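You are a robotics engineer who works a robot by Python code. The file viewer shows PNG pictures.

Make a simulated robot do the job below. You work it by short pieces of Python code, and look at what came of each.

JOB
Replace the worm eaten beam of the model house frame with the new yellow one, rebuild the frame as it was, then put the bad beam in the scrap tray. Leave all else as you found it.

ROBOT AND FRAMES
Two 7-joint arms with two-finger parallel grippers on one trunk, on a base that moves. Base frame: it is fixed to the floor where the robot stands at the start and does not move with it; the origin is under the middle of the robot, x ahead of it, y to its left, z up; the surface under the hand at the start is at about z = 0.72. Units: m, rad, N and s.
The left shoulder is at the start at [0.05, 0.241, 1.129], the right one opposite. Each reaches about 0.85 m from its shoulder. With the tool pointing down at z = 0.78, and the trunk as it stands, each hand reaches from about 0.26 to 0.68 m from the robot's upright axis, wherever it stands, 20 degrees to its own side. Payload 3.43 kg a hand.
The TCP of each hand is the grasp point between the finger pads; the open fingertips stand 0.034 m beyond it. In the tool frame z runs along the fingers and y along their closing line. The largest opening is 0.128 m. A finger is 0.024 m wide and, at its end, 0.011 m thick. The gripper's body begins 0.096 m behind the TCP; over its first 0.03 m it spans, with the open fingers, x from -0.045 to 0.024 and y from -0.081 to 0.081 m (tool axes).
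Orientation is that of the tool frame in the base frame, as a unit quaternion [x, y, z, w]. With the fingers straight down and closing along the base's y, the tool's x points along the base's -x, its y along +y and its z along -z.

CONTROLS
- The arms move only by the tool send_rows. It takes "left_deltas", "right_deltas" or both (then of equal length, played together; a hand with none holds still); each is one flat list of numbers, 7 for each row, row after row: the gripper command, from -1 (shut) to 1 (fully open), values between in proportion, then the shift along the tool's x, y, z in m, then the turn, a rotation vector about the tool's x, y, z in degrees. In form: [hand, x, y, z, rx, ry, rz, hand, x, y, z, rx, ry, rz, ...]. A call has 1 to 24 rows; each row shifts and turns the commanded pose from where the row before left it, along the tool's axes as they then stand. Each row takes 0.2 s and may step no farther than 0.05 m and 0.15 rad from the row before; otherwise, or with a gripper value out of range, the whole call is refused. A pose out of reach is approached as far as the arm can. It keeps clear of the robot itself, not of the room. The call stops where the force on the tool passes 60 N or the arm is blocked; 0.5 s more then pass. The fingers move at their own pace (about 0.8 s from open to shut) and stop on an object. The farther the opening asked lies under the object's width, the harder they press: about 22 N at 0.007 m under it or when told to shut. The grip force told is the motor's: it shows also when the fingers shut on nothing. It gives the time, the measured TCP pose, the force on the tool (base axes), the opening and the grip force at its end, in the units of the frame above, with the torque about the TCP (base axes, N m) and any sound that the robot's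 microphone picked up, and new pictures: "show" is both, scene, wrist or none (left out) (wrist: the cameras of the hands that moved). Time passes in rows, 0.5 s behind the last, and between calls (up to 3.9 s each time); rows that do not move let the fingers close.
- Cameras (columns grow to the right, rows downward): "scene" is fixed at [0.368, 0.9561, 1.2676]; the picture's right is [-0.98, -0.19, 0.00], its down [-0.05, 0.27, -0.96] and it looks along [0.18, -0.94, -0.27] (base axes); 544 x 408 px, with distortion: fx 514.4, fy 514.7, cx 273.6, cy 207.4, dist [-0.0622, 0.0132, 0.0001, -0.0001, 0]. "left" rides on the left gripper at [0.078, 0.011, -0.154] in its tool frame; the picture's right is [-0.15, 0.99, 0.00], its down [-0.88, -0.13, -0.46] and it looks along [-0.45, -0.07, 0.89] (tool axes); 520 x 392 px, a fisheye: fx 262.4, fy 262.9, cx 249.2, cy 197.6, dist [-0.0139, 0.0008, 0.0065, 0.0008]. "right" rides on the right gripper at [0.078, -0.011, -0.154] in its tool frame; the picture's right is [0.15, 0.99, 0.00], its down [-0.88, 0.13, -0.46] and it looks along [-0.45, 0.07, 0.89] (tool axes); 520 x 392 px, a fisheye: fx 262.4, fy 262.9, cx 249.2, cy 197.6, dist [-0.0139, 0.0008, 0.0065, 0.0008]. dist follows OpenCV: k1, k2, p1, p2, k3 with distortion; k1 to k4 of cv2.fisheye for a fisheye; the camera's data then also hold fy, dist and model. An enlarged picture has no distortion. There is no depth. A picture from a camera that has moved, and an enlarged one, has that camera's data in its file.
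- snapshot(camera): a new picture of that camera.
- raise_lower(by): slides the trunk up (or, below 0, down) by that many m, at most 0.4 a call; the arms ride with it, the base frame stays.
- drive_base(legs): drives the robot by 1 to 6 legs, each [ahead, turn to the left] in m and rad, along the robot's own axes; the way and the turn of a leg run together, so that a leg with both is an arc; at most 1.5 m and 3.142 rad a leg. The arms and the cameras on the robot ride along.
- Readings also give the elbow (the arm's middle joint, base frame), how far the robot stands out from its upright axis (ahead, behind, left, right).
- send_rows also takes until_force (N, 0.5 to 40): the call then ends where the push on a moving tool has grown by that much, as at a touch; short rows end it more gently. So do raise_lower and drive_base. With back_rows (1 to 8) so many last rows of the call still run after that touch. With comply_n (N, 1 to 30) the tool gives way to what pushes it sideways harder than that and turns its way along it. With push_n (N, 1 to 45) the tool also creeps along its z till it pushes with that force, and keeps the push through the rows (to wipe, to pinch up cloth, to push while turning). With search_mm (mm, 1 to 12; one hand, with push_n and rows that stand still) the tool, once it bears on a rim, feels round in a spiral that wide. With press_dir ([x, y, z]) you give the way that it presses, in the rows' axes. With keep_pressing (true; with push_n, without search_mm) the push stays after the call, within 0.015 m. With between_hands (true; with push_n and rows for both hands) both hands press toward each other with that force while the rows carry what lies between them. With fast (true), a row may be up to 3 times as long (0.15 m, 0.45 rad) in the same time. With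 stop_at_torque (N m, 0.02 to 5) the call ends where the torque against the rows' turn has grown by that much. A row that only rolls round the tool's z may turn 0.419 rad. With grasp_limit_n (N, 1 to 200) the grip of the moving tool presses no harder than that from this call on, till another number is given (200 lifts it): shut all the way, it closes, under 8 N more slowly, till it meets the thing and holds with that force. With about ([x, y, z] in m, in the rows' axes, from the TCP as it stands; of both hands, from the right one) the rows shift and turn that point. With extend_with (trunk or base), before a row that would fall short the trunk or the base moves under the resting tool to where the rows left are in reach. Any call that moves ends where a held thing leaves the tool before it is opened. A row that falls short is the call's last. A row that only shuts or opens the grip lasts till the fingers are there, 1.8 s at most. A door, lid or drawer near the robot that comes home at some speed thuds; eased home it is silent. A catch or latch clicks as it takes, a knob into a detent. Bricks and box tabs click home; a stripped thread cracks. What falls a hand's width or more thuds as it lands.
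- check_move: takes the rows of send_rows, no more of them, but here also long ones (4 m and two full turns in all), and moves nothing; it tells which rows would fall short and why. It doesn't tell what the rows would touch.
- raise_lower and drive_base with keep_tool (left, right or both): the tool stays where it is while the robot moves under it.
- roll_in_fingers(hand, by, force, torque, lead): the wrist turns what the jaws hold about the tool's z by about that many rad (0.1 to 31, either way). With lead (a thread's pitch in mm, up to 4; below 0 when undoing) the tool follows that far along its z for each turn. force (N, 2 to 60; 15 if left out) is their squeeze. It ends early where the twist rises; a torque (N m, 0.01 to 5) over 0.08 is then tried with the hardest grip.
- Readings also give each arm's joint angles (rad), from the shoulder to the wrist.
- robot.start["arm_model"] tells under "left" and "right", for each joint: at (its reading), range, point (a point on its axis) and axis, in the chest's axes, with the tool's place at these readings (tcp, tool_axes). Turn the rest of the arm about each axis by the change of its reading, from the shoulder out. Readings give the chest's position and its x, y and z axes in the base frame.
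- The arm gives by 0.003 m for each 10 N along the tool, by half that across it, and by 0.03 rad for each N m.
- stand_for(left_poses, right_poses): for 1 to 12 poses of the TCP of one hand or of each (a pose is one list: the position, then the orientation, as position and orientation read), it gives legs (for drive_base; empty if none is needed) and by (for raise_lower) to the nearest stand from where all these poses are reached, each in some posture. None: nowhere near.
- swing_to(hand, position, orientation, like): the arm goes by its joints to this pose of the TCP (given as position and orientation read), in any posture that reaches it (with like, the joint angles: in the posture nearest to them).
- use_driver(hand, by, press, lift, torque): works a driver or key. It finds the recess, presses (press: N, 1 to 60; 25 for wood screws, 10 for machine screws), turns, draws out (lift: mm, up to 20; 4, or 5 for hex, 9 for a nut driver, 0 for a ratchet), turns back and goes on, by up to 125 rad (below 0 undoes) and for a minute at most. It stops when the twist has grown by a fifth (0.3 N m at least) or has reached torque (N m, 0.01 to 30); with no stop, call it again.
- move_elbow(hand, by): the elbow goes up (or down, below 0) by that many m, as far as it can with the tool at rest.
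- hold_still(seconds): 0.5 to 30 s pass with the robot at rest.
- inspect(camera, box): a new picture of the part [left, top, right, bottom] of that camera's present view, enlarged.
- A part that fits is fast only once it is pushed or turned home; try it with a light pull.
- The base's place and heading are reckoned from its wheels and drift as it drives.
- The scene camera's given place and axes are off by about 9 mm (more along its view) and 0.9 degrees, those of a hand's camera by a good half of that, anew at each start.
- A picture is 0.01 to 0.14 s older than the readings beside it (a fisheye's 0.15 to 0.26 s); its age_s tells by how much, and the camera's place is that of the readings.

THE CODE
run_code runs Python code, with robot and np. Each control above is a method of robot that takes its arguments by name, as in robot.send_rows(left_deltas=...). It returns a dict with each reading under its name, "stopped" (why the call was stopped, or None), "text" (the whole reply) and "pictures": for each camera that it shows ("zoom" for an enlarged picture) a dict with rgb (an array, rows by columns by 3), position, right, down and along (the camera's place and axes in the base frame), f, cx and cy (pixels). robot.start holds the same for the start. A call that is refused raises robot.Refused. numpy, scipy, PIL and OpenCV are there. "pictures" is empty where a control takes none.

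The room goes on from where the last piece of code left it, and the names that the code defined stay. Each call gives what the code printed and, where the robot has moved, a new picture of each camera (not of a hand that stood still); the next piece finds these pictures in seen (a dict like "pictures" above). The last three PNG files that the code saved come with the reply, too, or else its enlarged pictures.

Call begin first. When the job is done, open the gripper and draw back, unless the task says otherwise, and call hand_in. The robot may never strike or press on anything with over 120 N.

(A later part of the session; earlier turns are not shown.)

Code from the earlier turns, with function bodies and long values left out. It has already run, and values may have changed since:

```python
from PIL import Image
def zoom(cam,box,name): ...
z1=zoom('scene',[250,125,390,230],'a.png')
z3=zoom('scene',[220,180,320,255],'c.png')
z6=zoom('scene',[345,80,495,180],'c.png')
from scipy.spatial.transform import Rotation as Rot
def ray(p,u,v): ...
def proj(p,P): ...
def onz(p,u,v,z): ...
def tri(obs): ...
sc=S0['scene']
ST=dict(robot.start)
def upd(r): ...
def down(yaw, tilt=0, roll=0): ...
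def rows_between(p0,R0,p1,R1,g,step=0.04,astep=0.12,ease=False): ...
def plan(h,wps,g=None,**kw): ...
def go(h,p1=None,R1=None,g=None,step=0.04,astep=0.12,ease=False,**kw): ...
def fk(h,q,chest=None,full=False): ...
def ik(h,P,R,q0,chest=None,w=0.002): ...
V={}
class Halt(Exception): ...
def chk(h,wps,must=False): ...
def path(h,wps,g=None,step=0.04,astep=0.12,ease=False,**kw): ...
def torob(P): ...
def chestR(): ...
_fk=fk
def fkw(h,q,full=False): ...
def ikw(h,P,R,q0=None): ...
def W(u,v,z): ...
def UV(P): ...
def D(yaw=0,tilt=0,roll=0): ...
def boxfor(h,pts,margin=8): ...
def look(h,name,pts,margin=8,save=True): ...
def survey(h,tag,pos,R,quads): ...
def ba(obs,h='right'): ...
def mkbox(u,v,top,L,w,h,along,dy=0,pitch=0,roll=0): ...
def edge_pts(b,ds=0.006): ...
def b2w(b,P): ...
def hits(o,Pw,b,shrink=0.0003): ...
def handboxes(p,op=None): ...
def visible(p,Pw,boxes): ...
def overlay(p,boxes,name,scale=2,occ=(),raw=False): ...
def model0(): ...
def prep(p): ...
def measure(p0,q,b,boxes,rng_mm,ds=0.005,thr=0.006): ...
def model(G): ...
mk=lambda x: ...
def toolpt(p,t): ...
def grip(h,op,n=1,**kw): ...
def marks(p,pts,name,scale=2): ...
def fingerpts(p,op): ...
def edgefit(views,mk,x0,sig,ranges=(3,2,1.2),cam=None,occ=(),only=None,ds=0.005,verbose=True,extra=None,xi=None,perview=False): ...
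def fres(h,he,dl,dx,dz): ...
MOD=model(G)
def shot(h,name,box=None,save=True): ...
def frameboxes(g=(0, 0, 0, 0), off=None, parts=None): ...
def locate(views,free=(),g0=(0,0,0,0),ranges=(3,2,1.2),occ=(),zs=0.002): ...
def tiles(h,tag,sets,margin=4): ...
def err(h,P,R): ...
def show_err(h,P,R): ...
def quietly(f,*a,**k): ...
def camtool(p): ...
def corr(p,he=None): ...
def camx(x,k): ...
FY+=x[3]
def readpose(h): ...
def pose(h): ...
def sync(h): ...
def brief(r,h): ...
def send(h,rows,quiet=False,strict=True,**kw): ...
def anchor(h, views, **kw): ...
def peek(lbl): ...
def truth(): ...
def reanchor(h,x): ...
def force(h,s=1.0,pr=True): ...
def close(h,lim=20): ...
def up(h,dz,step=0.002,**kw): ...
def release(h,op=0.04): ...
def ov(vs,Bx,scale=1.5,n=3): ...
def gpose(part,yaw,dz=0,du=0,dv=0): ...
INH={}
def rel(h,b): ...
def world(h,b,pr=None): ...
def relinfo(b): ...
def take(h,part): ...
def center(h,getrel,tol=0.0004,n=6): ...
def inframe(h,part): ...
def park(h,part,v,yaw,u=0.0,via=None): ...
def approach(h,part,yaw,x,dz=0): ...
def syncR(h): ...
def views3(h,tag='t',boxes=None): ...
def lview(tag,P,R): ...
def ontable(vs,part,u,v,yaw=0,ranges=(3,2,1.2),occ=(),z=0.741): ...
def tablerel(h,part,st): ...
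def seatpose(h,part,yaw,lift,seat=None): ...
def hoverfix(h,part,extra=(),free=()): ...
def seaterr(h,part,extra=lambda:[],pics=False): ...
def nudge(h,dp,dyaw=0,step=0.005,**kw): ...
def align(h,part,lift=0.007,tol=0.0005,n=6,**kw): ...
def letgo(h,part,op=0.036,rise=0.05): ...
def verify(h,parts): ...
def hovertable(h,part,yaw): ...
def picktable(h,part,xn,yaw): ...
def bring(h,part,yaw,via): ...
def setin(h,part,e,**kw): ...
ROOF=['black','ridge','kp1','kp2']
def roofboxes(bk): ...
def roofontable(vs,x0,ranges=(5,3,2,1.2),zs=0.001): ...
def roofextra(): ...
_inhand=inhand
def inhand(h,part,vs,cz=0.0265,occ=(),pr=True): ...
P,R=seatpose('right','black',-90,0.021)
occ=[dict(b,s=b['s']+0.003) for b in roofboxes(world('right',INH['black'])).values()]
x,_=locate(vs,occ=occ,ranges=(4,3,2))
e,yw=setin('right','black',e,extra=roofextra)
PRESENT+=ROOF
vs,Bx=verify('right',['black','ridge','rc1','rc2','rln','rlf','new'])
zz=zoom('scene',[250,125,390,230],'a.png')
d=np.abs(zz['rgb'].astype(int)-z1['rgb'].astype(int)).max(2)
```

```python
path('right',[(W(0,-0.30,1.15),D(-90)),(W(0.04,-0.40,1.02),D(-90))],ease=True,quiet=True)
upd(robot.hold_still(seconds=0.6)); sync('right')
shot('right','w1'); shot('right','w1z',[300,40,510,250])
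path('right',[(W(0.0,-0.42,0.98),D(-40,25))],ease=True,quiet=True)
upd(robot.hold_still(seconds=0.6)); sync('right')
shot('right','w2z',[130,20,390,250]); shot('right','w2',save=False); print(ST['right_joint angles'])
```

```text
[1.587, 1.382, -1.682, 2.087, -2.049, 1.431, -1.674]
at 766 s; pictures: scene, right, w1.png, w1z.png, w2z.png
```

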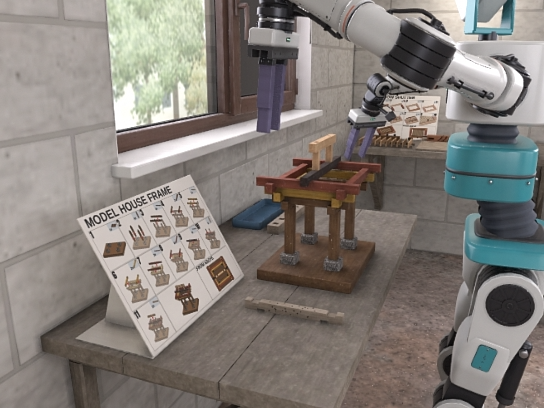

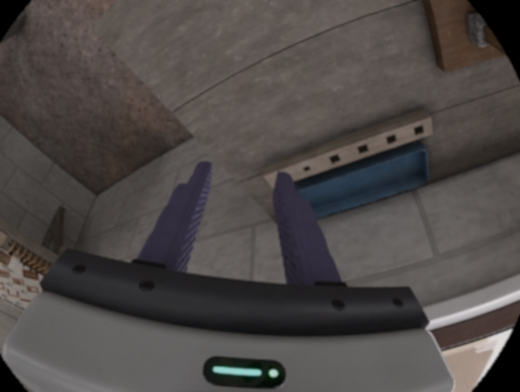

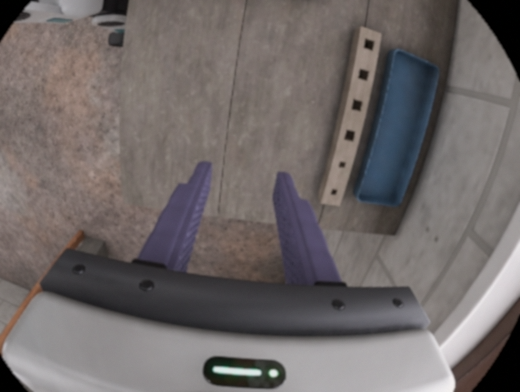

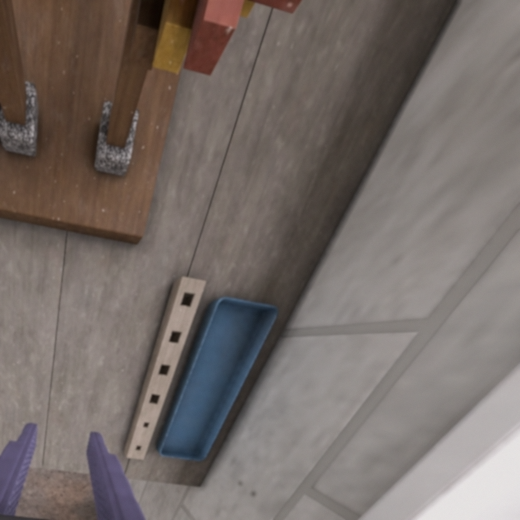

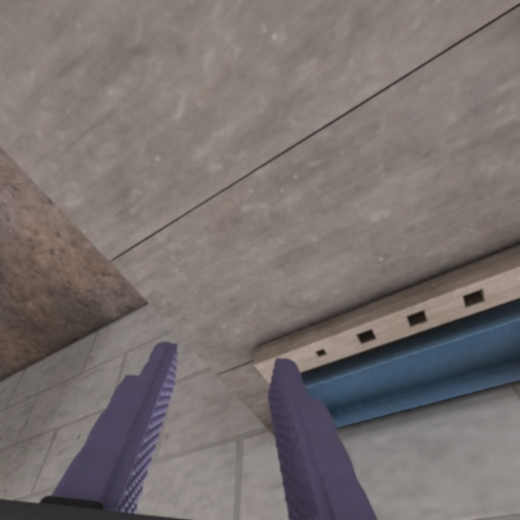

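```python
w1=corr(V['w1']); w1z=corr(V['w1z']); w2=corr(V['w2']); w2z=corr(V['w2z'])
print('rack hole',[ (UV(t[0]),t[1]) for t in [tri([(w1z,187.5,299.5),(w2,418.5,130)]),tri([(w1z,146,425),(w2z,321,353)])]])
print('rim near-left',[(UV(t[0]),t[1]) for t in [tri([(w1z,218,298),(w2,426,146)]),tri([(w1z,218,298),(z3,222,234)]),tri([(w1z,277,307),(z3,68,210)])]])
for zr in(0.745,0.75,0.755):
    print(zr,[np.round(UV(onz(w1z,*uv,zr))[:2],3).tolist() for uv in[(217,296),(279,306),(205,461),(158,455)]])
print('table back edge',[np.round(UV(onz(w1z,*uv,0.72))[:2],3).tolist() for uv in[(458,0),(285,328),(200,485)]])
print('rack',[np.round(UV(onz(w1z,*uv,0.745))[:2],3).tolist() for uv in[(182,277),(206,281),(143,460),(126,458)]])
# sill: front edge from the scene camera and the wrist view
for uvs in[[(132,177),(322,114)],[(132,167),(322,110)]]:
    o,d1=ray(sc,*uvs[0]); _,d2=ray(sc,*uvs[1]); n1=np.cross(d1,d2)
    for uvw in([(430,345),(519,222)],[(445,357),(519,255)]):
        o2,e1=ray(w1,*uvw[0]); _,e2=ray(w1,*uvw[1]); n2=np.cross(e1,e2)
        vv=Rot.from_euler('z',FY,degrees=True).apply([0,1,0])
        Xs=np.linalg.solve(np.array([n1,n2,vv]),[n1@o,n2@o2,vv@W(0,-0.4,0)]); print('sill',UV(Xs))
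for uv in[(322,112),(132,172)]:
    o,d=ray(sc,*uv); 
    for uu in(0.33,0.36,0.39):
        oo=UV(o); dd=Rot.from_euler('z',-FY,degrees=True).apply(d); print(uv,oo+dd*(uu-oo[0])/dd[0])
```

```text
rack hole [(array([ 0.2207, -0.2231,  0.7478]), [0.0001, 0.0001]), (array([ 0.2193, -0.4431,  0.7508]), [0.0002, 0.0002])]
rim near-left [(array([ 0.2732, -0.2106,  0.7413]), [0.0016, 0.0016]), (array([ 0.2731, -0.2132,  0.7503]), [0.0041, 0.0041]), (array([ 0.376 , -0.2111,  0.7535]), [0.0053, 0.0053])]
0.745 [[0.268, -0.211], [0.379, -0.209], [0.386, -0.511], [0.272, -0.511]]
0.75 [[0.266, -0.212], [0.375, -0.21], [0.382, -0.509], [0.269, -0.509]]
0.755 [[0.263, -0.213], [0.37, -0.211], [0.378, -0.507], [0.266, -0.507]]
table back edge [[0.429, 0.098], [0.43, -0.232], [0.425, -0.593]]
rack [[0.201, -0.195], [0.242, -0.195], [0.242, -0.529], [0.201, -0.529]]
sill [ 0.3854 -0.4     1.0093]
sill [ 0.8054 -0.4     0.8612]
sill [ 0.231  -0.4     1.0808]
sill [ 0.4054 -0.4     1.0252]
(322, 112) [ 0.33   -1.0997  1.0403]
(322, 112) [ 0.36   -1.2039  1.0304]
(322, 112) [ 0.39   -1.308   1.0205]
(132, 172) [0.33   0.3839 1.0377]
(132, 172) [0.36   0.3442 1.0277]
(132, 172) [0.39   0.3046 1.0177]
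at 766 s; pictures: none, as the robot has not moved
```

```python
t=tri([(z6,293,233),(w1,83,234)]); print('far bench bar end',UV(t[0]),t[1])
print('bench corner',UV(onz(z6,14,270,t[0][2]-0.03)),UV(onz(z6,490,292,t[0][2]-0.03)))
def standik(h,u0,v0,psi,zc,P,R,q0):
    Rc=Rot.from_euler('z',FY+psi,degrees=True); c=W(u0,v0,zc)
    q,e,m=ik(h,Rc.inv().apply(P-c),Rc.inv()*R,q0,chest=[0,0,0])
    pts=_fk(h,q,[0,0,0],True)[2]; return q,e,m,UV(Rc.apply(pts[3])+c),UV(Rc.apply(pts[5])+c)
def lean(yaw,a): return Rot.from_rotvec(Rot.from_euler('z',FY,degrees=True).apply([0,-np.radians(a),0]))*D(yaw)
q0=np.array([1.5,0.9,-1.7,1.2,-1.5,1.3,-1.5])
for psi,v0 in[(-45,-0.50),(-60,-0.46)]:
  for a in(10,18):
    for z in(0.765,0.86):
        q,e,m,el,wr=standik('left',-0.475,v0,psi,1.13,W(0.315,-0.36,z),lean(90,a),q0)
        print(psi,a,z,np.round(q,2),round(e,4),el,wr)
```

```text
far bench bar end [-0.1758 -0.5112  0.9897] [0.0488, 0.0488]
bench corner [ 0.0765 -0.5956  0.9597] [-0.392  -0.6331  0.9597]
-45 10 0.765 [ 1.12  1.24 -1.39  0.96 -1.64  1.14 -1.04] 0.0 [ 0.0111 -0.2403  1.0809] [ 0.274  -0.36    0.9974]
-45 10 0.86 [ 1.42  1.32 -1.5   1.07 -1.66  1.34 -1.02] 0.0 [ 0.0072 -0.2237  1.1172] [ 0.274  -0.36    1.0924]
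-45 18 0.765 [ 1.04  1.33 -1.37  1.17 -1.78  0.99 -0.86] 0.0 [-0.0015 -0.2132  1.087 ] [ 0.2421 -0.36    0.9895]
-45 18 0.86 [ 1.29  1.42 -1.39  1.28 -1.78  1.22 -0.88] 0.0 [-0.0085 -0.1966  1.1151] [ 0.2421 -0.36    1.0845]
-60 10 0.765 [ 0.4   1.61 -0.95  1.16 -1.41  0.94 -0.97] 0.0 [ 0.0337 -0.2382  1.1309] [ 0.274  -0.36    0.9974]
-60 10 0.86 [ 0.79  1.73 -1.08  1.26 -1.48  1.19 -0.96] 0.0 [ 0.0188 -0.2152  1.158 ] [ 0.274  -0.36    1.0924]
-60 18 0.765 [ 0.49  1.69 -1.13  1.33 -1.55  0.74 -0.76] 0.0 [ 0.0264 -0.2265  1.1509] [ 0.2421 -0.36    0.9895]
-60 18 0.86 [ 0.85  1.81 -1.21  1.43 -1.59  1.02 -0.81] 0.0 [ 0.0046 -0.1977  1.1721] [ 0.2421 -0.36    1.0845]
at 766 s; pictures: none, as the robot has not moved
```

```python
path('right',[(W(-0.08,-0.52,1.05),D(-90,40))],ease=True,quiet=True)
upd(robot.hold_still(seconds=0.6)); sync('right'); shot('right','x1'); print(ST['right_joint angles'])
path('right',[(W(-0.22,-0.66,1.05),D(-130,30))],ease=True,quiet=True)
upd(robot.hold_still(seconds=0.6)); sync('right'); shot('right','x2'); print(ST['right_joint angles'])
```

```text
[1.613, 1.435, -1.613, 2.098, -2.142, 1.981, -1.011]
[1.606, 1.801, -1.51, 1.778, -1.991, 1.988, -0.984]
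at 773 s; pictures: scene, right, x1.png, x2.png
```

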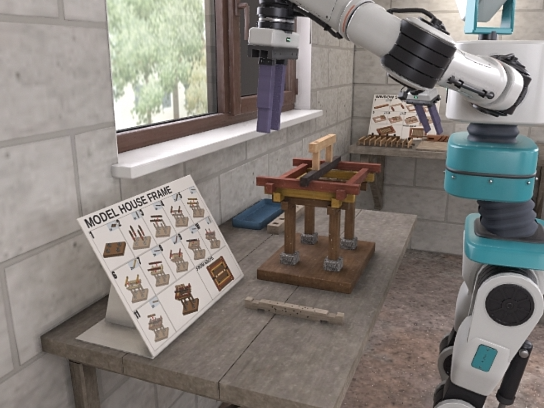

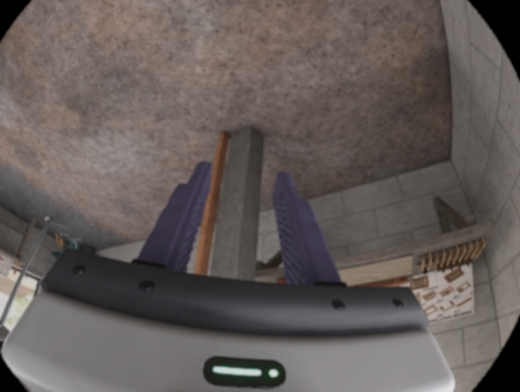

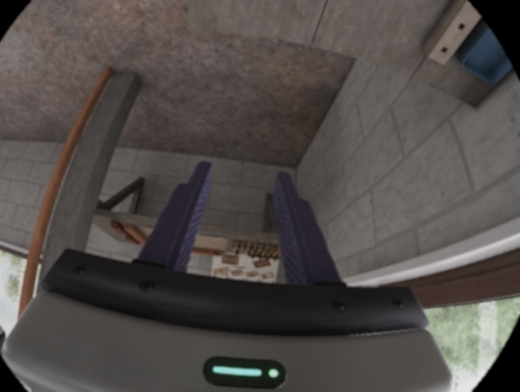

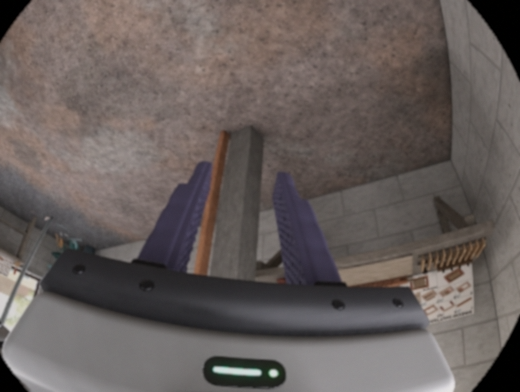

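```python
x1=corr(V['x1']); x2=corr(V['x2'])
for uv in[(231,131),(251,126),(264,135),(222,132)]: print('x2',UV(onz(x2,*uv,0)))
for uv in[(113,71),(135,73),(141,83),(109,69)]: print('x1',UV(onz(x1,*uv,0)))
t=tri([(x2,251,126),(x1,135,73)]); print(UV(t[0]),t[1])
print('room corner',UV(onz(x2,451,160,0)),UV(onz(x1,296,169,0)))
print(ST['stands out'],UV([*ST['robot x, y, heading'][:2],0]),np.degrees(ST['robot x, y, heading'][2])-FY)
path('right',[(W(-0.08,-0.50,1.10),D(-90,5))],ease=True,quiet=True)
```

```text
x2 [-0.8646 -1.3201  0.    ]
x2 [-0.7398 -1.3453  0.    ]
x2 [-0.7105 -1.443   0.    ]
x2 [-0.9165 -1.2993  0.    ]
x1 [-0.8909 -1.33    0.    ]
x1 [-0.7448 -1.3469  0.    ]
x1 [-0.7222 -1.4293  0.    ]
x1 [-0.9144 -1.3129  0.    ]
[-0.7372 -1.3388  0.0091] [0.0021, 0.0021]
room corner [ 0.4399 -2.2131  0.    ] [ 0.4296 -2.2144  0.    ]
[0.479, 0.28, 0.58, 0.707] [-0.4484 -0.0012  0.    ] 1.3088497571349116
at 776 s; pictures: scene, right
```

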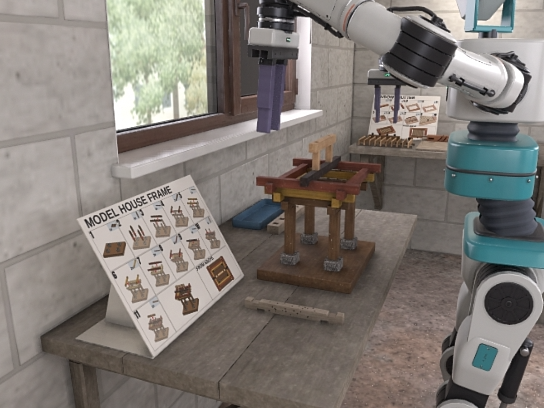

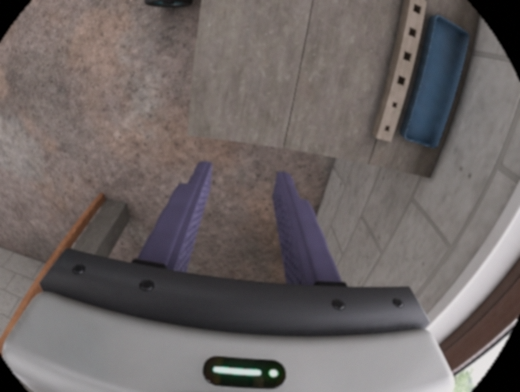

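```python
path('right',[(W(-0.05,-0.27,1.20),D(-60,5))],ease=True,quiet=True); print(ST['right_joint angles'])
sync('left')
path('left',[(W(-0.03,0.33,1.0),D(0))],g=0.045/0.064-1,ease=True,quiet=True)
xn=hovertable('left','bad',0)
r=go('left',W(xn[0],xn[1],0.762),D(xn[3]),step=0.005,until_force=3)
close('left',22)
up('left',0.01,0.002,quiet=True); up('left',0.08,0.02)
```

```text
[2.208, 0.969, -1.677, 1.883, -1.176, 1.894, -1.131]
n 686 median |res| mm 0.121 extra 
bad [-0.0281  0.3105  0.7417 -0.0669] [0.22 0.04 0.48]
left uvz [-0.0304  0.3118  0.764 ] cmd [-0.0281  0.3105  0.762 ] ypr [-0.08  0.23 -0.02] Fuvz [-0.4  0.   0.6] M [-0.01  0.01  0.  ] op 0.0355 gf 0.1 stop None
  Fuvz [ 0.62 -0.6  -1.  ] M [ 0.023 -0.016  0.   ] op 0.0177 gf 6.2 []
  Fuvz [-0.25  0.26  0.2 ] M [ 0.008  0.012 -0.03 ] op 0.0172 gf 21.6 []
left uvz [-0.0286  0.3098  0.8533] cmd [-0.0281  0.3105  0.852 ] ypr [-0.08  0.23 -0.02] Fuvz [ 0.3 -0.4 -0.1] M [-0.    0.01  0.  ] op 0.0172 gf 21.1 stop None
at 796 s; pictures: scene, right, left, a.png, b.png
```

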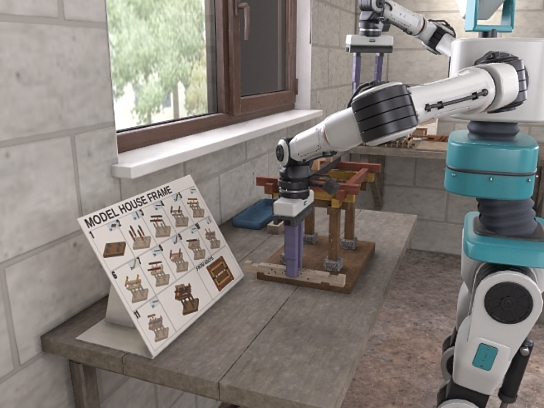

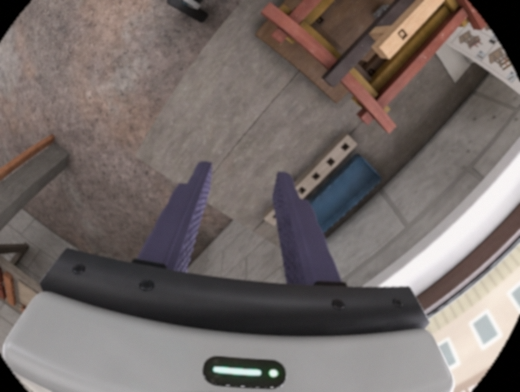

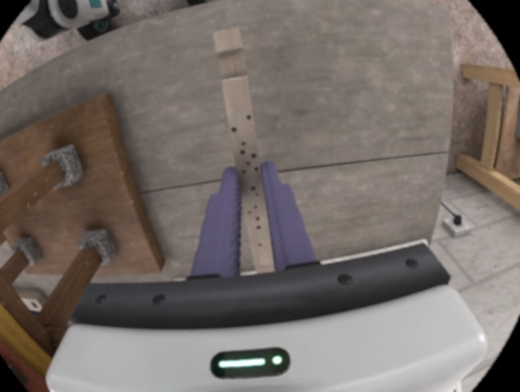

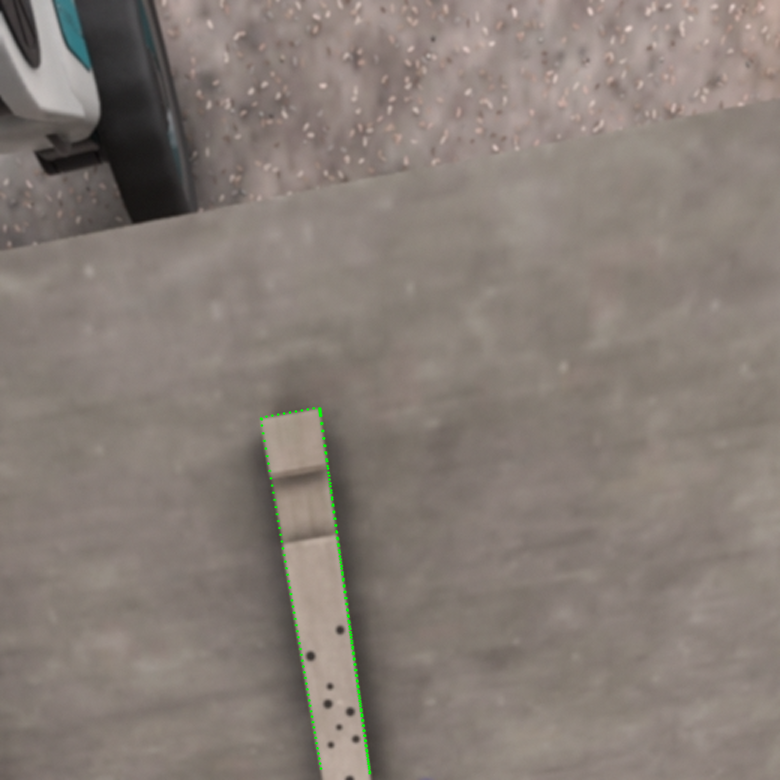

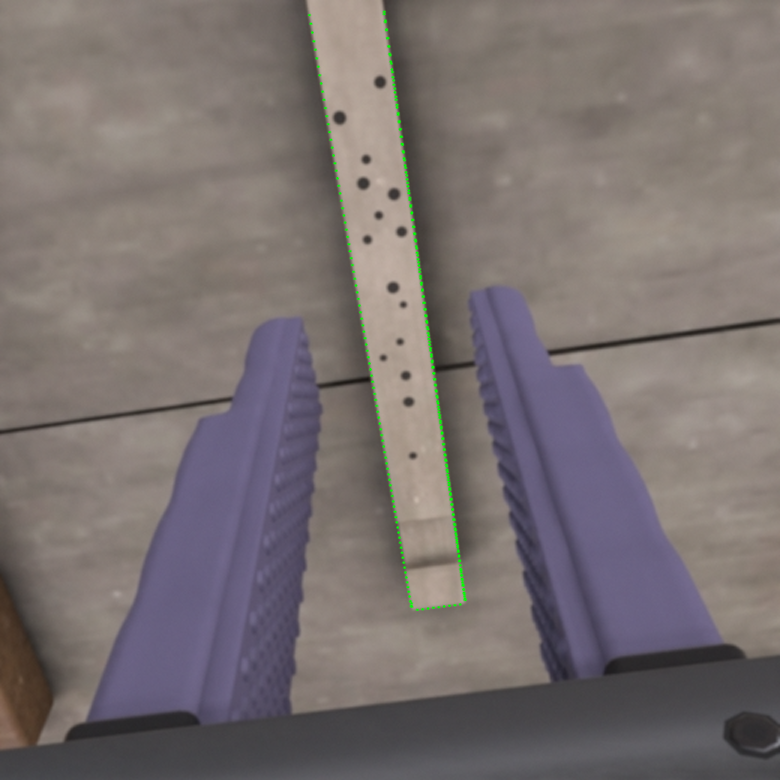

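```python
path('left',[(W(-0.03,0.32,1.05),D(0)),(W(-0.03,0.26,1.20),D(0,8))],ease=True)
print(UV(ST['left_elbow']),UV(ST['right_elbow']),ST['stands out'])
r=upd(robot.drive_base(legs=[[-0.13,0],[0,np.radians(-91.3)],[0.51,0],[0,np.radians(45)]]))
def base(): print('base',UV([*ST['robot x, y, heading'][:2],0]),round(np.degrees(ST['robot x, y, heading'][2])-FY,1),'elbows',UV(ST['left_elbow']),UV(ST['right_elbow']))
sync('left'); sync('right'); brief(r,'left'); base()
```

```text
left uvz [-0.0302  0.2603  1.1981] cmd [-0.03  0.26  1.2 ] ypr [ 0.15 -7.51 -0.36] Fuvz [ 0.3  0.6 -0.3] M [-0.03 -0.01  0.  ] op 0.0172 gf 21.7 stop None
[-0.2297  0.4795  1.3152] [-0.2345 -0.4824  1.3386] [0.457, 0.28, 0.542, 0.548]
left uvz [-0.0628 -0.6119  1.1977] cmd [-0.0627 -0.6114  1.1971] ypr [-42.14  -7.95  -0.04] Fuvz [-0.4 -0.5 -0.3] M [-0.01 -0.03 -0.02] op 0.0172 gf 21.1 stop None
base [-0.5496 -0.5225  0.    ] -41.0 elbows [-0.0645 -0.3137  1.3166] [-0.7121 -1.0268  1.3394]
at 810 s; pictures: scene, right, left
```

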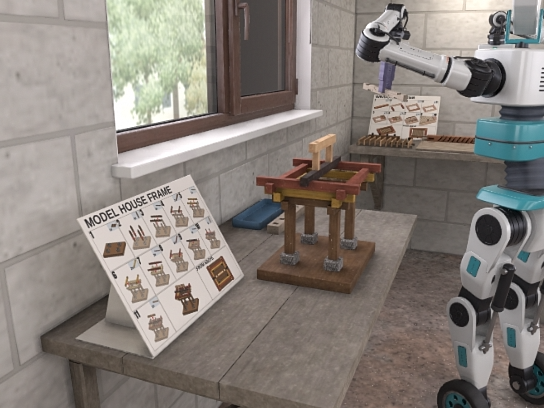

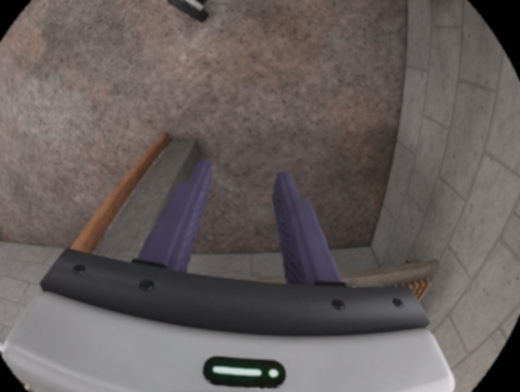

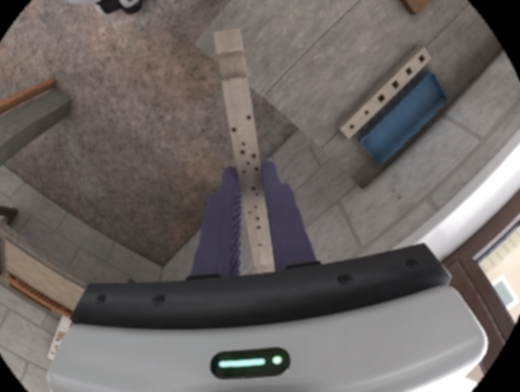

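```python
p=corr(shot('left','y0',save=False))
print('rack hole 1',UV(onz(p,421,59,0.748)),'table corner',UV(onz(p,194,41,0.72)))
r=upd(robot.drive_base(legs=[[0,np.radians(-6)],[0.105,0]])); sync('left'); sync('right'); brief(r,'left'); base()
wp=[(W(-0.02,-0.50,1.12),D(30)),(W(0.03,-0.42,1.08),D(90))]
path('left',wp,ease=True); base(); print(ST['left_joint angles'])
upd(robot.hold_still(seconds=0.6)); sync('left')
shot('left','y1',[40,60,280,300]);
```

```text
rack hole 1 [ 0.2186 -0.2447  0.748 ] table corner [-0.2104 -0.6071  0.72  ]
left uvz [-0.0006 -0.741   1.1976] cmd [-0.0003 -0.7417  1.1978] ypr [-47.99  -7.97  -0.14] Fuvz [-0.   0.2 -0.9] M [-0.01 -0.01 -0.01] op 0.0172 gf 21.7 stop None
base [-0.4758 -0.6042  0.    ] -47.1 elbows [ 0.0294 -0.4445  1.3143] [-0.6891 -1.0851  1.3387]
left uvz [ 0.031  -0.4199  1.0815] cmd [ 0.03 -0.42  1.08] ypr [90.18 -0.09 -0.07] Fuvz [ 0.  -0.1 -0.1] M [ 0.03 -0.04 -0.01] op 0.0172 gf 21.9 stop None
base [-0.4755 -0.6044  0.    ] -47.1 elbows [-0.1575 -0.1889  1.2712] [-0.6891 -1.0873  1.3406]
[1.335, 2.107, -1.11, 2.204, -1.323, 1.705, -0.609]
at 822 s; pictures: scene, right, left, y1.png
```

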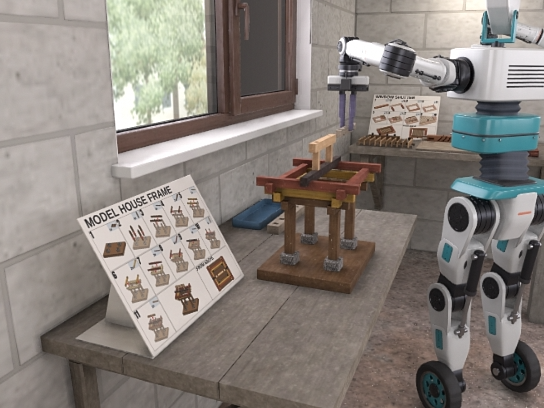

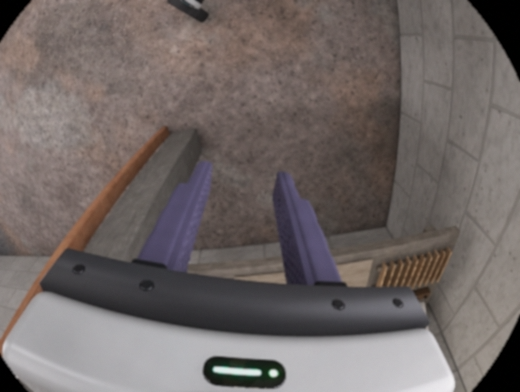

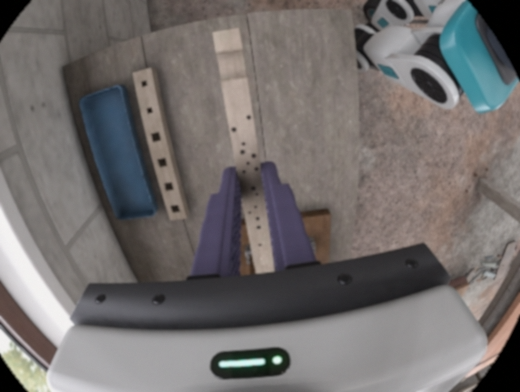

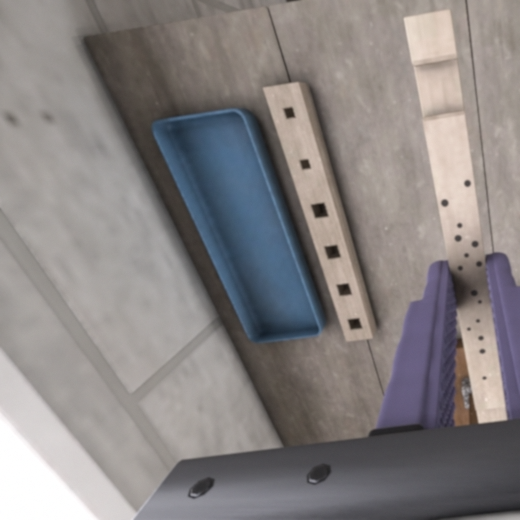

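```python
y1=corr(V['y1']); a=onz(y1,355,323.5,0.749); b=onz(y1,305,164,0.749); print(UV(a),UV(b),np.linalg.norm(a-b))
A0=np.array([0.2207,-0.2231,0]); B0=np.array([0.2193,-0.4431,0])
FY=np.degrees(np.arctan2(*(a-b)[1::-1])-np.arctan2(*(A0-B0)[1::-1]))
FC=(a+b)/2-Rot.from_euler('z',FY,degrees=True).apply((A0+B0)/2); FC[2]=0; print(FC,FY); base()
print('rim',[np.round(UV(onz(y1,*uv,0.75))[:2],3).tolist() for uv in[(152,122),(243,108),(324,335),(253,344)]])
print('back edge',[np.round(UV(onz(y1,*uv,0.72))[:2],3).tolist() for uv in[(83,38),(283,445)]])
wp=[(W(0.10,-0.40,0.95),lean(90,6)),(W(0.15,-0.38,0.82),lean(90,12)),(W(0.315,-0.365,0.815),lean(90,12)),(W(0.315,-0.365,0.76),lean(90,12))]
print(chk('left',wp))
q=np.array(ST['left_joint angles'])
for dz in(0,-0.06):
  c=np.array(ST['chest position'])+[0,0,dz]; Rc=chestR()
  for P,R in wp:
    q,e,m=ik('left',Rc.inv().apply(P-c),Rc.inv()*R,q,chest=[0,0,0]); pts=_fk('left',q,[0,0,0],True)[2]
    print(dz,np.round(q,2),round(e,4),UV(Rc.apply(pts[3])+c))
```

```text
[ 0.217  -0.2445  0.749 ] [ 0.2148 -0.4644  0.749 ] 0.21993094474504635
[ 0.4796 -0.4019  0.    ] -10.681900277213625
base [-0.4706 -0.5855  0.    ] -46.9 elbows [-0.1525 -0.1671  1.2707] [-0.6824 -1.0692  1.3406]
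rim [[0.373, -0.511], [0.267, -0.51], [0.27, -0.212], [0.378, -0.212]]
back edge [[0.426, -0.601], [0.431, 0.021]]
True
0 [ 0.85  2.02 -1.25  2.09 -1.57  1.06 -0.62] 0.0 [-0.1066 -0.1977  1.3127]
0 [ 0.12  1.8  -1.01  1.81 -1.81  0.55 -0.44] 0.0 [-0.0333 -0.2492  1.286 ]
0 [ 0.45  1.31 -0.74  0.93 -1.69  1.02 -1.2 ] 0.0 [-0.006  -0.2927  1.1518]
0 [ 0.61  1.2  -1.05  0.74 -1.54  0.88 -1.3 ] 0.0 [ 0.0034 -0.3216  1.1308]
-0.06 [ 0.94  2.08 -1.13  2.1  -1.46  1.25 -0.67] 0.0 [-0.1259 -0.1885  1.2566]
-0.06 [ 0.36  1.93 -1.12  1.9  -1.67  0.66 -0.55] 0.0 [-0.0593 -0.2349  1.2598]
-0.06 [ 0.4   1.42 -0.62  1.06 -1.68  1.12 -1.16] 0.0 [-0.0106 -0.2749  1.122 ]
-0.06 [ 0.56  1.34 -0.92  0.94 -1.61  0.98 -1.2 ] 0.0 [-0.0028 -0.2922  1.1044]
at 822 s; pictures: scene
```

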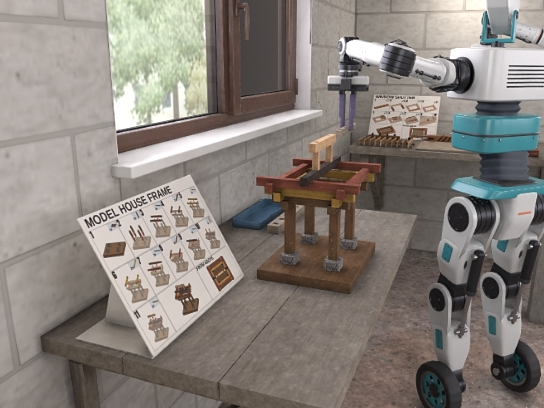

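```python
path('left',wp[:1],step=0.03,ease=True); base()
path('left',wp[1:2],step=0.03,ease=True); base()
go('left',W(0.25,-0.368,0.815),lean(90,12),step=0.01,until_force=4); base()
zoom('scene',[220,110,380,250],'a.png');
```

```text
left uvz [ 0.1011 -0.4006  0.9504] cmd [ 0.1  -0.4   0.95] ypr [89.8  -0.16 -5.93] Fuvz [ 0.1 -0.5 -0.5] M [ 0.01  0.   -0.02] op 0.0172 gf 21.5 stop None
base [-0.4706 -0.5855  0.    ] -46.9 elbows [-0.1127 -0.185   1.2658] [-0.6824 -1.0692  1.3406]
left uvz [ 0.1494 -0.3817  0.8204] cmd [ 0.15 -0.38  0.82] ypr [ 89.75   0.   -11.91] Fuvz [ 0.5  0.4 -1.4] M [-0.03 -0.01  0.  ] op 0.0172 gf 21.8 stop None
base [-0.4706 -0.5855  0.    ] -46.9 elbows [-0.061  -0.2189  1.2435] [-0.6813 -1.0706  1.3382]
left uvz [ 0.248  -0.3716  0.8135] cmd [ 0.25  -0.368  0.815] ypr [ 89.74   0.09 -11.83] Fuvz [-0.  -1.  -0.1] M [-0.04 -0.01 -0.01] op 0.0172 gf 21.6 stop None
base [-0.4706 -0.5855  0.    ] -46.9 elbows [-0.0202 -0.2561  1.2162] [-0.6813 -1.0706  1.3382]
at 831 s; pictures: scene, left, a.png
```

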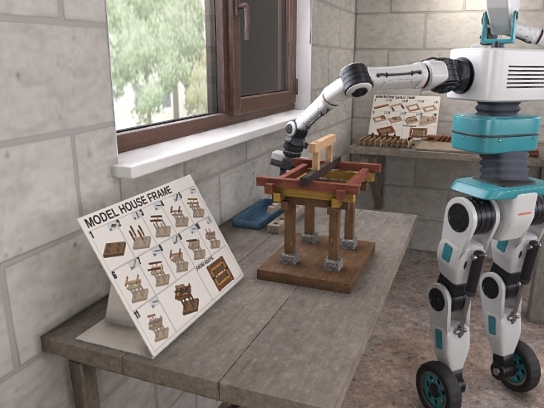

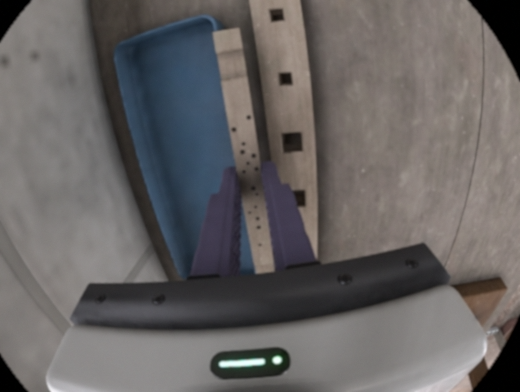

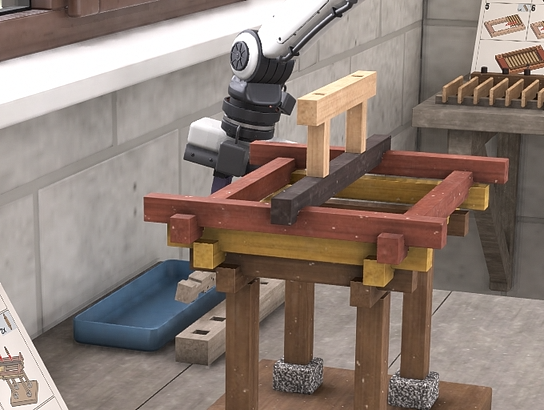

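```python
r=go('left',W(0.312,-0.361,0.812),lean(90,12),step=0.008,until_force=3); base()
if not r['stopped']:
    r=go('left',W(0.312,-0.361,0.778),lean(90,12),step=0.004,until_force=2.5)
if not r['stopped']:
    r=go('left',W(0.312,-0.361,0.757),lean(90,12),step=0.001,until_force=2.5)
force('left'); base()
zoom('scene',[220,130,340,250],'a.png');
```

```text
left uvz [ 0.3106 -0.3637  0.81  ] cmd [ 0.312 -0.361  0.812] ypr [ 89.75  -0.07 -11.82] Fuvz [ 0.2  0.4 -1.1] M [ 0.02 -0.04 -0.05] op 0.0172 gf 21.5 stop None
base [-0.4706 -0.5855  0.    ] -46.9 elbows [ 0.0077 -0.3052  1.1915] [-0.6823 -1.0695  1.3393]
left uvz [ 0.3129 -0.362   0.778 ] cmd [ 0.312 -0.361  0.778] ypr [ 89.74   0.09 -11.83] Fuvz [-0.8  0.4  0.4] M [ 0.01  0.01 -0.01] op 0.0172 gf 22.2 stop None
left uvz [ 0.3125 -0.3616  0.7691] cmd [ 0.3119 -0.3617  0.7687] ypr [ 89.75  -0.07 -11.82] Fuvz [-0.5  0.3 -0.8] M [-0.02  0.04 -0.02] op 0.0172 gf 21.9 stop stopped in row 11 (left hand): the force on the tool changed by as much as was asked; the commanded pose now lies on the row's line, as far along as the tool got
  Fuvz [ 0.34  0.88 -0.1 ] M [-0.037 -0.017 -0.02 ] op 0.0172 gf 21.3 []
base [-0.4706 -0.5855  0.    ] -46.9 elbows [ 0.0175 -0.3276  1.1678] [-0.6823 -1.0695  1.3393]
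at 840 s; pictures: scene, left, a.png
```

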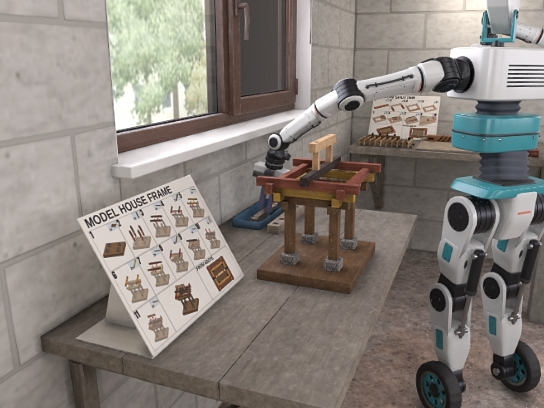

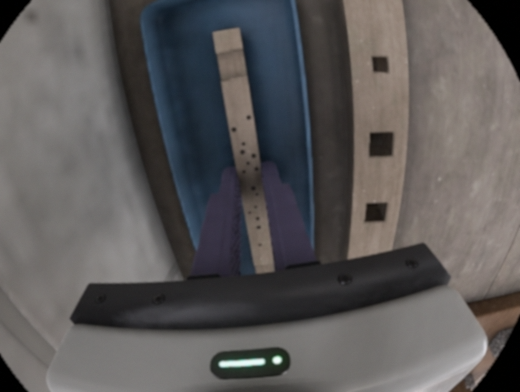

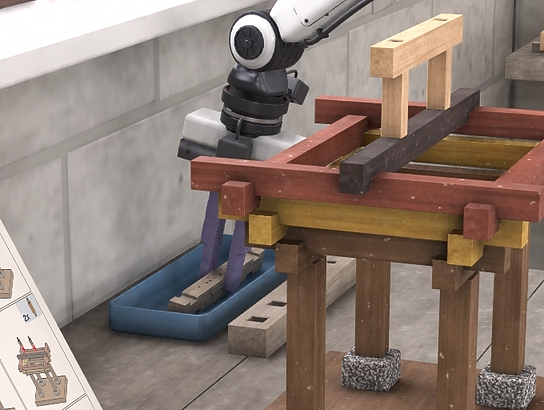

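```python
release('left',0.04); force('left')
r=go('left',W(0.303,-0.361,0.815),lean(90,12),step=0.006,until_force=3)
if r['stopped']: raise Halt('touch')
upd(robot.hold_still(seconds=0.5)); shot('left','c')
path('left',[(W(0.15,-0.38,0.82),lean(90,12)),(W(0.10,-0.40,0.95),lean(90,6)),(W(0.06,-0.42,1.05),D(90))],step=0.03,ease=True); base()
upd(robot.hold_still(seconds=0.6)); sync('left'); shot('left','a',[60,50,250,260])
zoom('scene',[220,130,400,300],'b.png');
```

```text
left uvz [ 0.3113 -0.3615  0.7701] cmd [ 0.3119 -0.3617  0.7687] ypr [ 89.74   0.09 -11.83] Fuvz [ 0.5 -0.5  0. ] M [ 0.01  0.01 -0.03] op 0.0403 gf 0.0 stop None
  Fuvz [-0.29 -1.17  0.  ] M [ 0.012 -0.008  0.01 ] op 0.0403 gf 0.2 []
left uvz [ 0.301  -0.3599  0.8176] cmd [ 0.303 -0.361  0.815] ypr [ 90.32  -0.01 -11.82] Fuvz [-0.3 -0.5 -0.3] M [-0.01  0.01  0.01] op 0.0403 gf 0.0 stop None
left uvz [ 0.06   -0.4232  1.0508] cmd [ 0.06 -0.42  1.05] ypr [90.22  0.06 -0.25] Fuvz [-0.1  0.5  0.9] M [ 0.02  0.01 -0.04] op 0.0403 gf 0.1 stop None
base [-0.4706 -0.5855  0.    ] -46.9 elbows [-0.1202 -0.1829  1.2697] [-0.6802 -1.0677  1.3359]
at 853 s; pictures: scene, left, c.png, a.png, b.png
```

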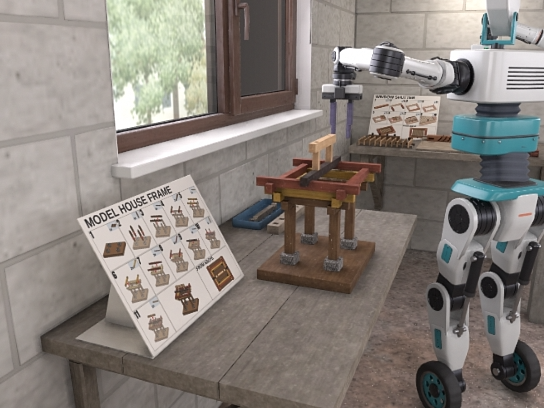

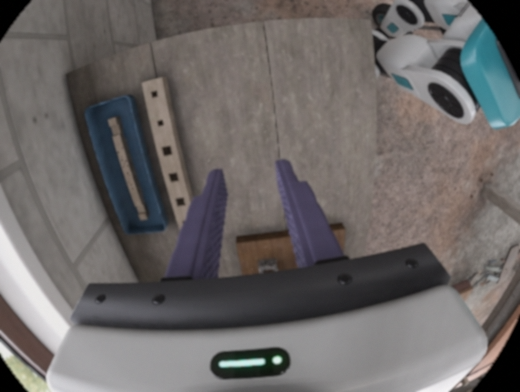

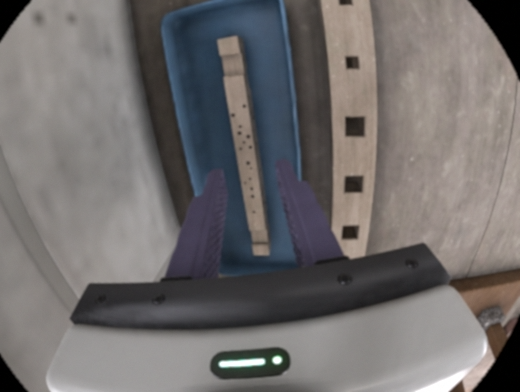

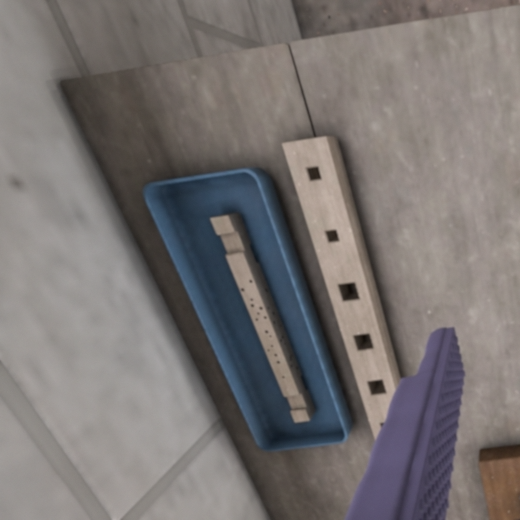

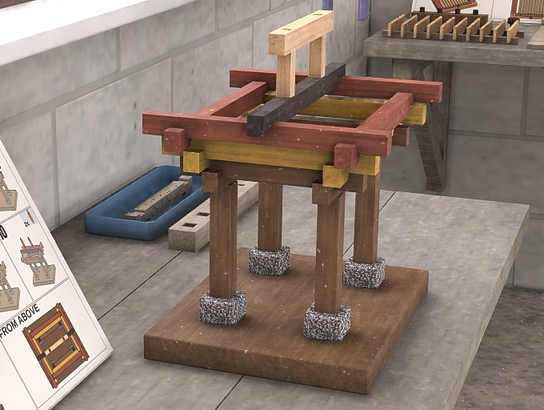

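```python
path('left',[(W(0.02,-0.34,1.06),D(90,25))],g=1,ease=True); base()
upd(robot.hold_still(seconds=0.6)); sync('left')
look('left','a',[W(u,-0.13,z) for u in(-.13,.13) for z in(0.92,1.0)],4)
path('left',[(W(-0.02,-0.48,1.14),D(60,5)),(W(-0.08,-0.66,1.19),D(0,8))],ease=True)
grip('right',0.128,3); upd(robot.hold_still(seconds=2))
zz=zoom('scene',[250,125,390,230],'b.png')
s=robot.snapshot(camera='scene')['pictures']['scene']['rgb']
d=np.abs(s.astype(int)-sc['rgb'].astype(int)).max(2)
d2=np.abs(zz['rgb'].astype(int)-z1['rgb'].astype(int)).max(2)[:408]
Image.fromarray(np.clip(np.hstack([d,d2])*3,0,255).astype(np.uint8)).save('c.png')
```

```text
left uvz [ 0.0196 -0.338   1.0606] cmd [ 0.02 -0.34  1.06] ypr [ 90.06 -25.28  -0.11] Fuvz [-0.   0.2  0.1] M [ 0.01  0.04 -0.03] op 0.1277 gf 0.1 stop None
base [-0.4706 -0.5855  0.    ] -46.9 elbows [-0.1396 -0.1849  1.3213] [-0.6802 -1.0677  1.3359]
left uvz [-0.0806 -0.6578  1.1916] cmd [-0.08 -0.66  1.19] ypr [-0.11 -7.99 -0.4 ] Fuvz [-0.1  0.3 -0.5] M [ 0.02 -0.02 -0.01] op 0.1277 gf 0.0 stop None
right uvz [-0.4032 -1.063   1.2018] cmd [-0.4059 -1.0627  1.2008] ypr [-107.78   -5.21    0.23] Fuvz [ 0.4  1.2 -0.1] M [0.   0.   0.05] op 0.1279 gf 0.0 stop None
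at 866 s; pictures: scene, right, left, a.png, b.png, c.png
```

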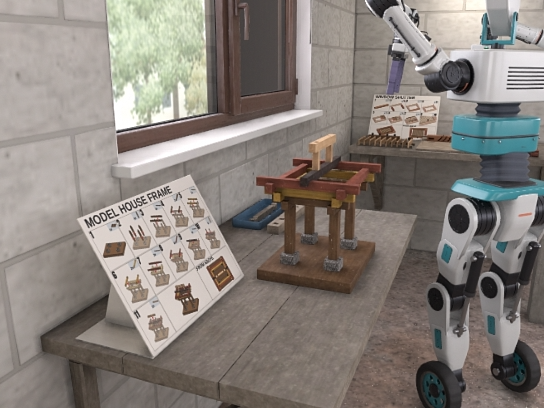

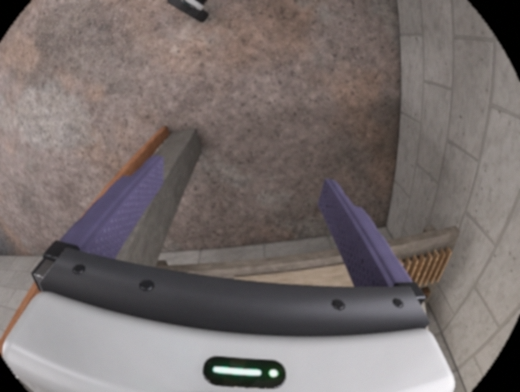

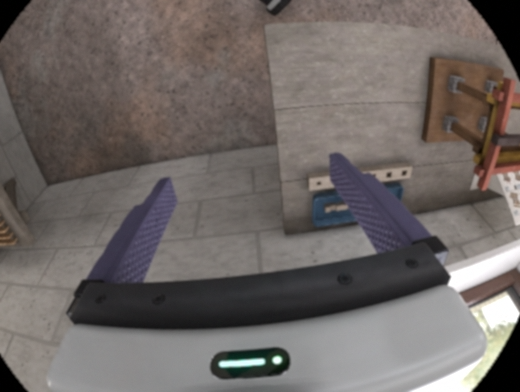

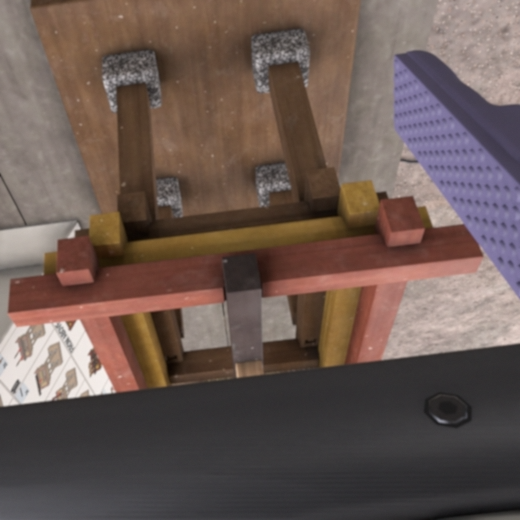

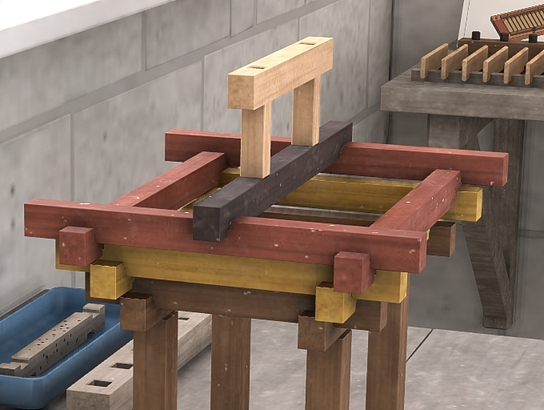

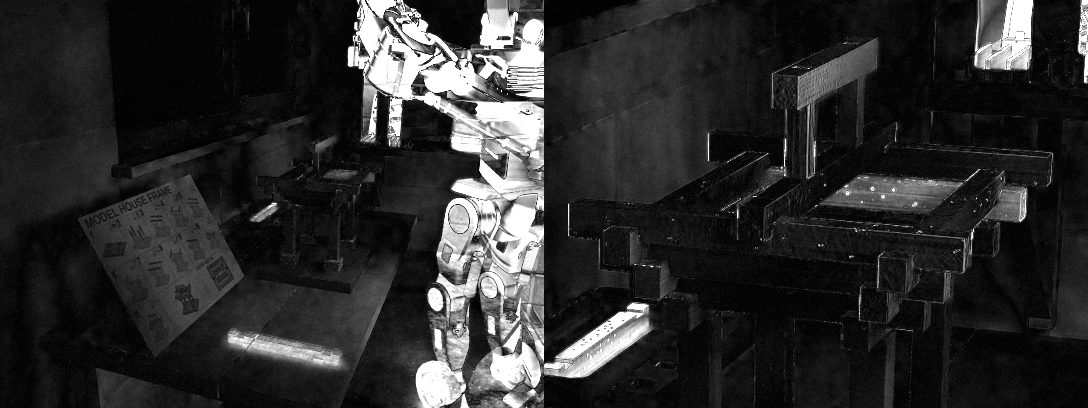

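Request:
hand_in()

```text
Handed in.
```

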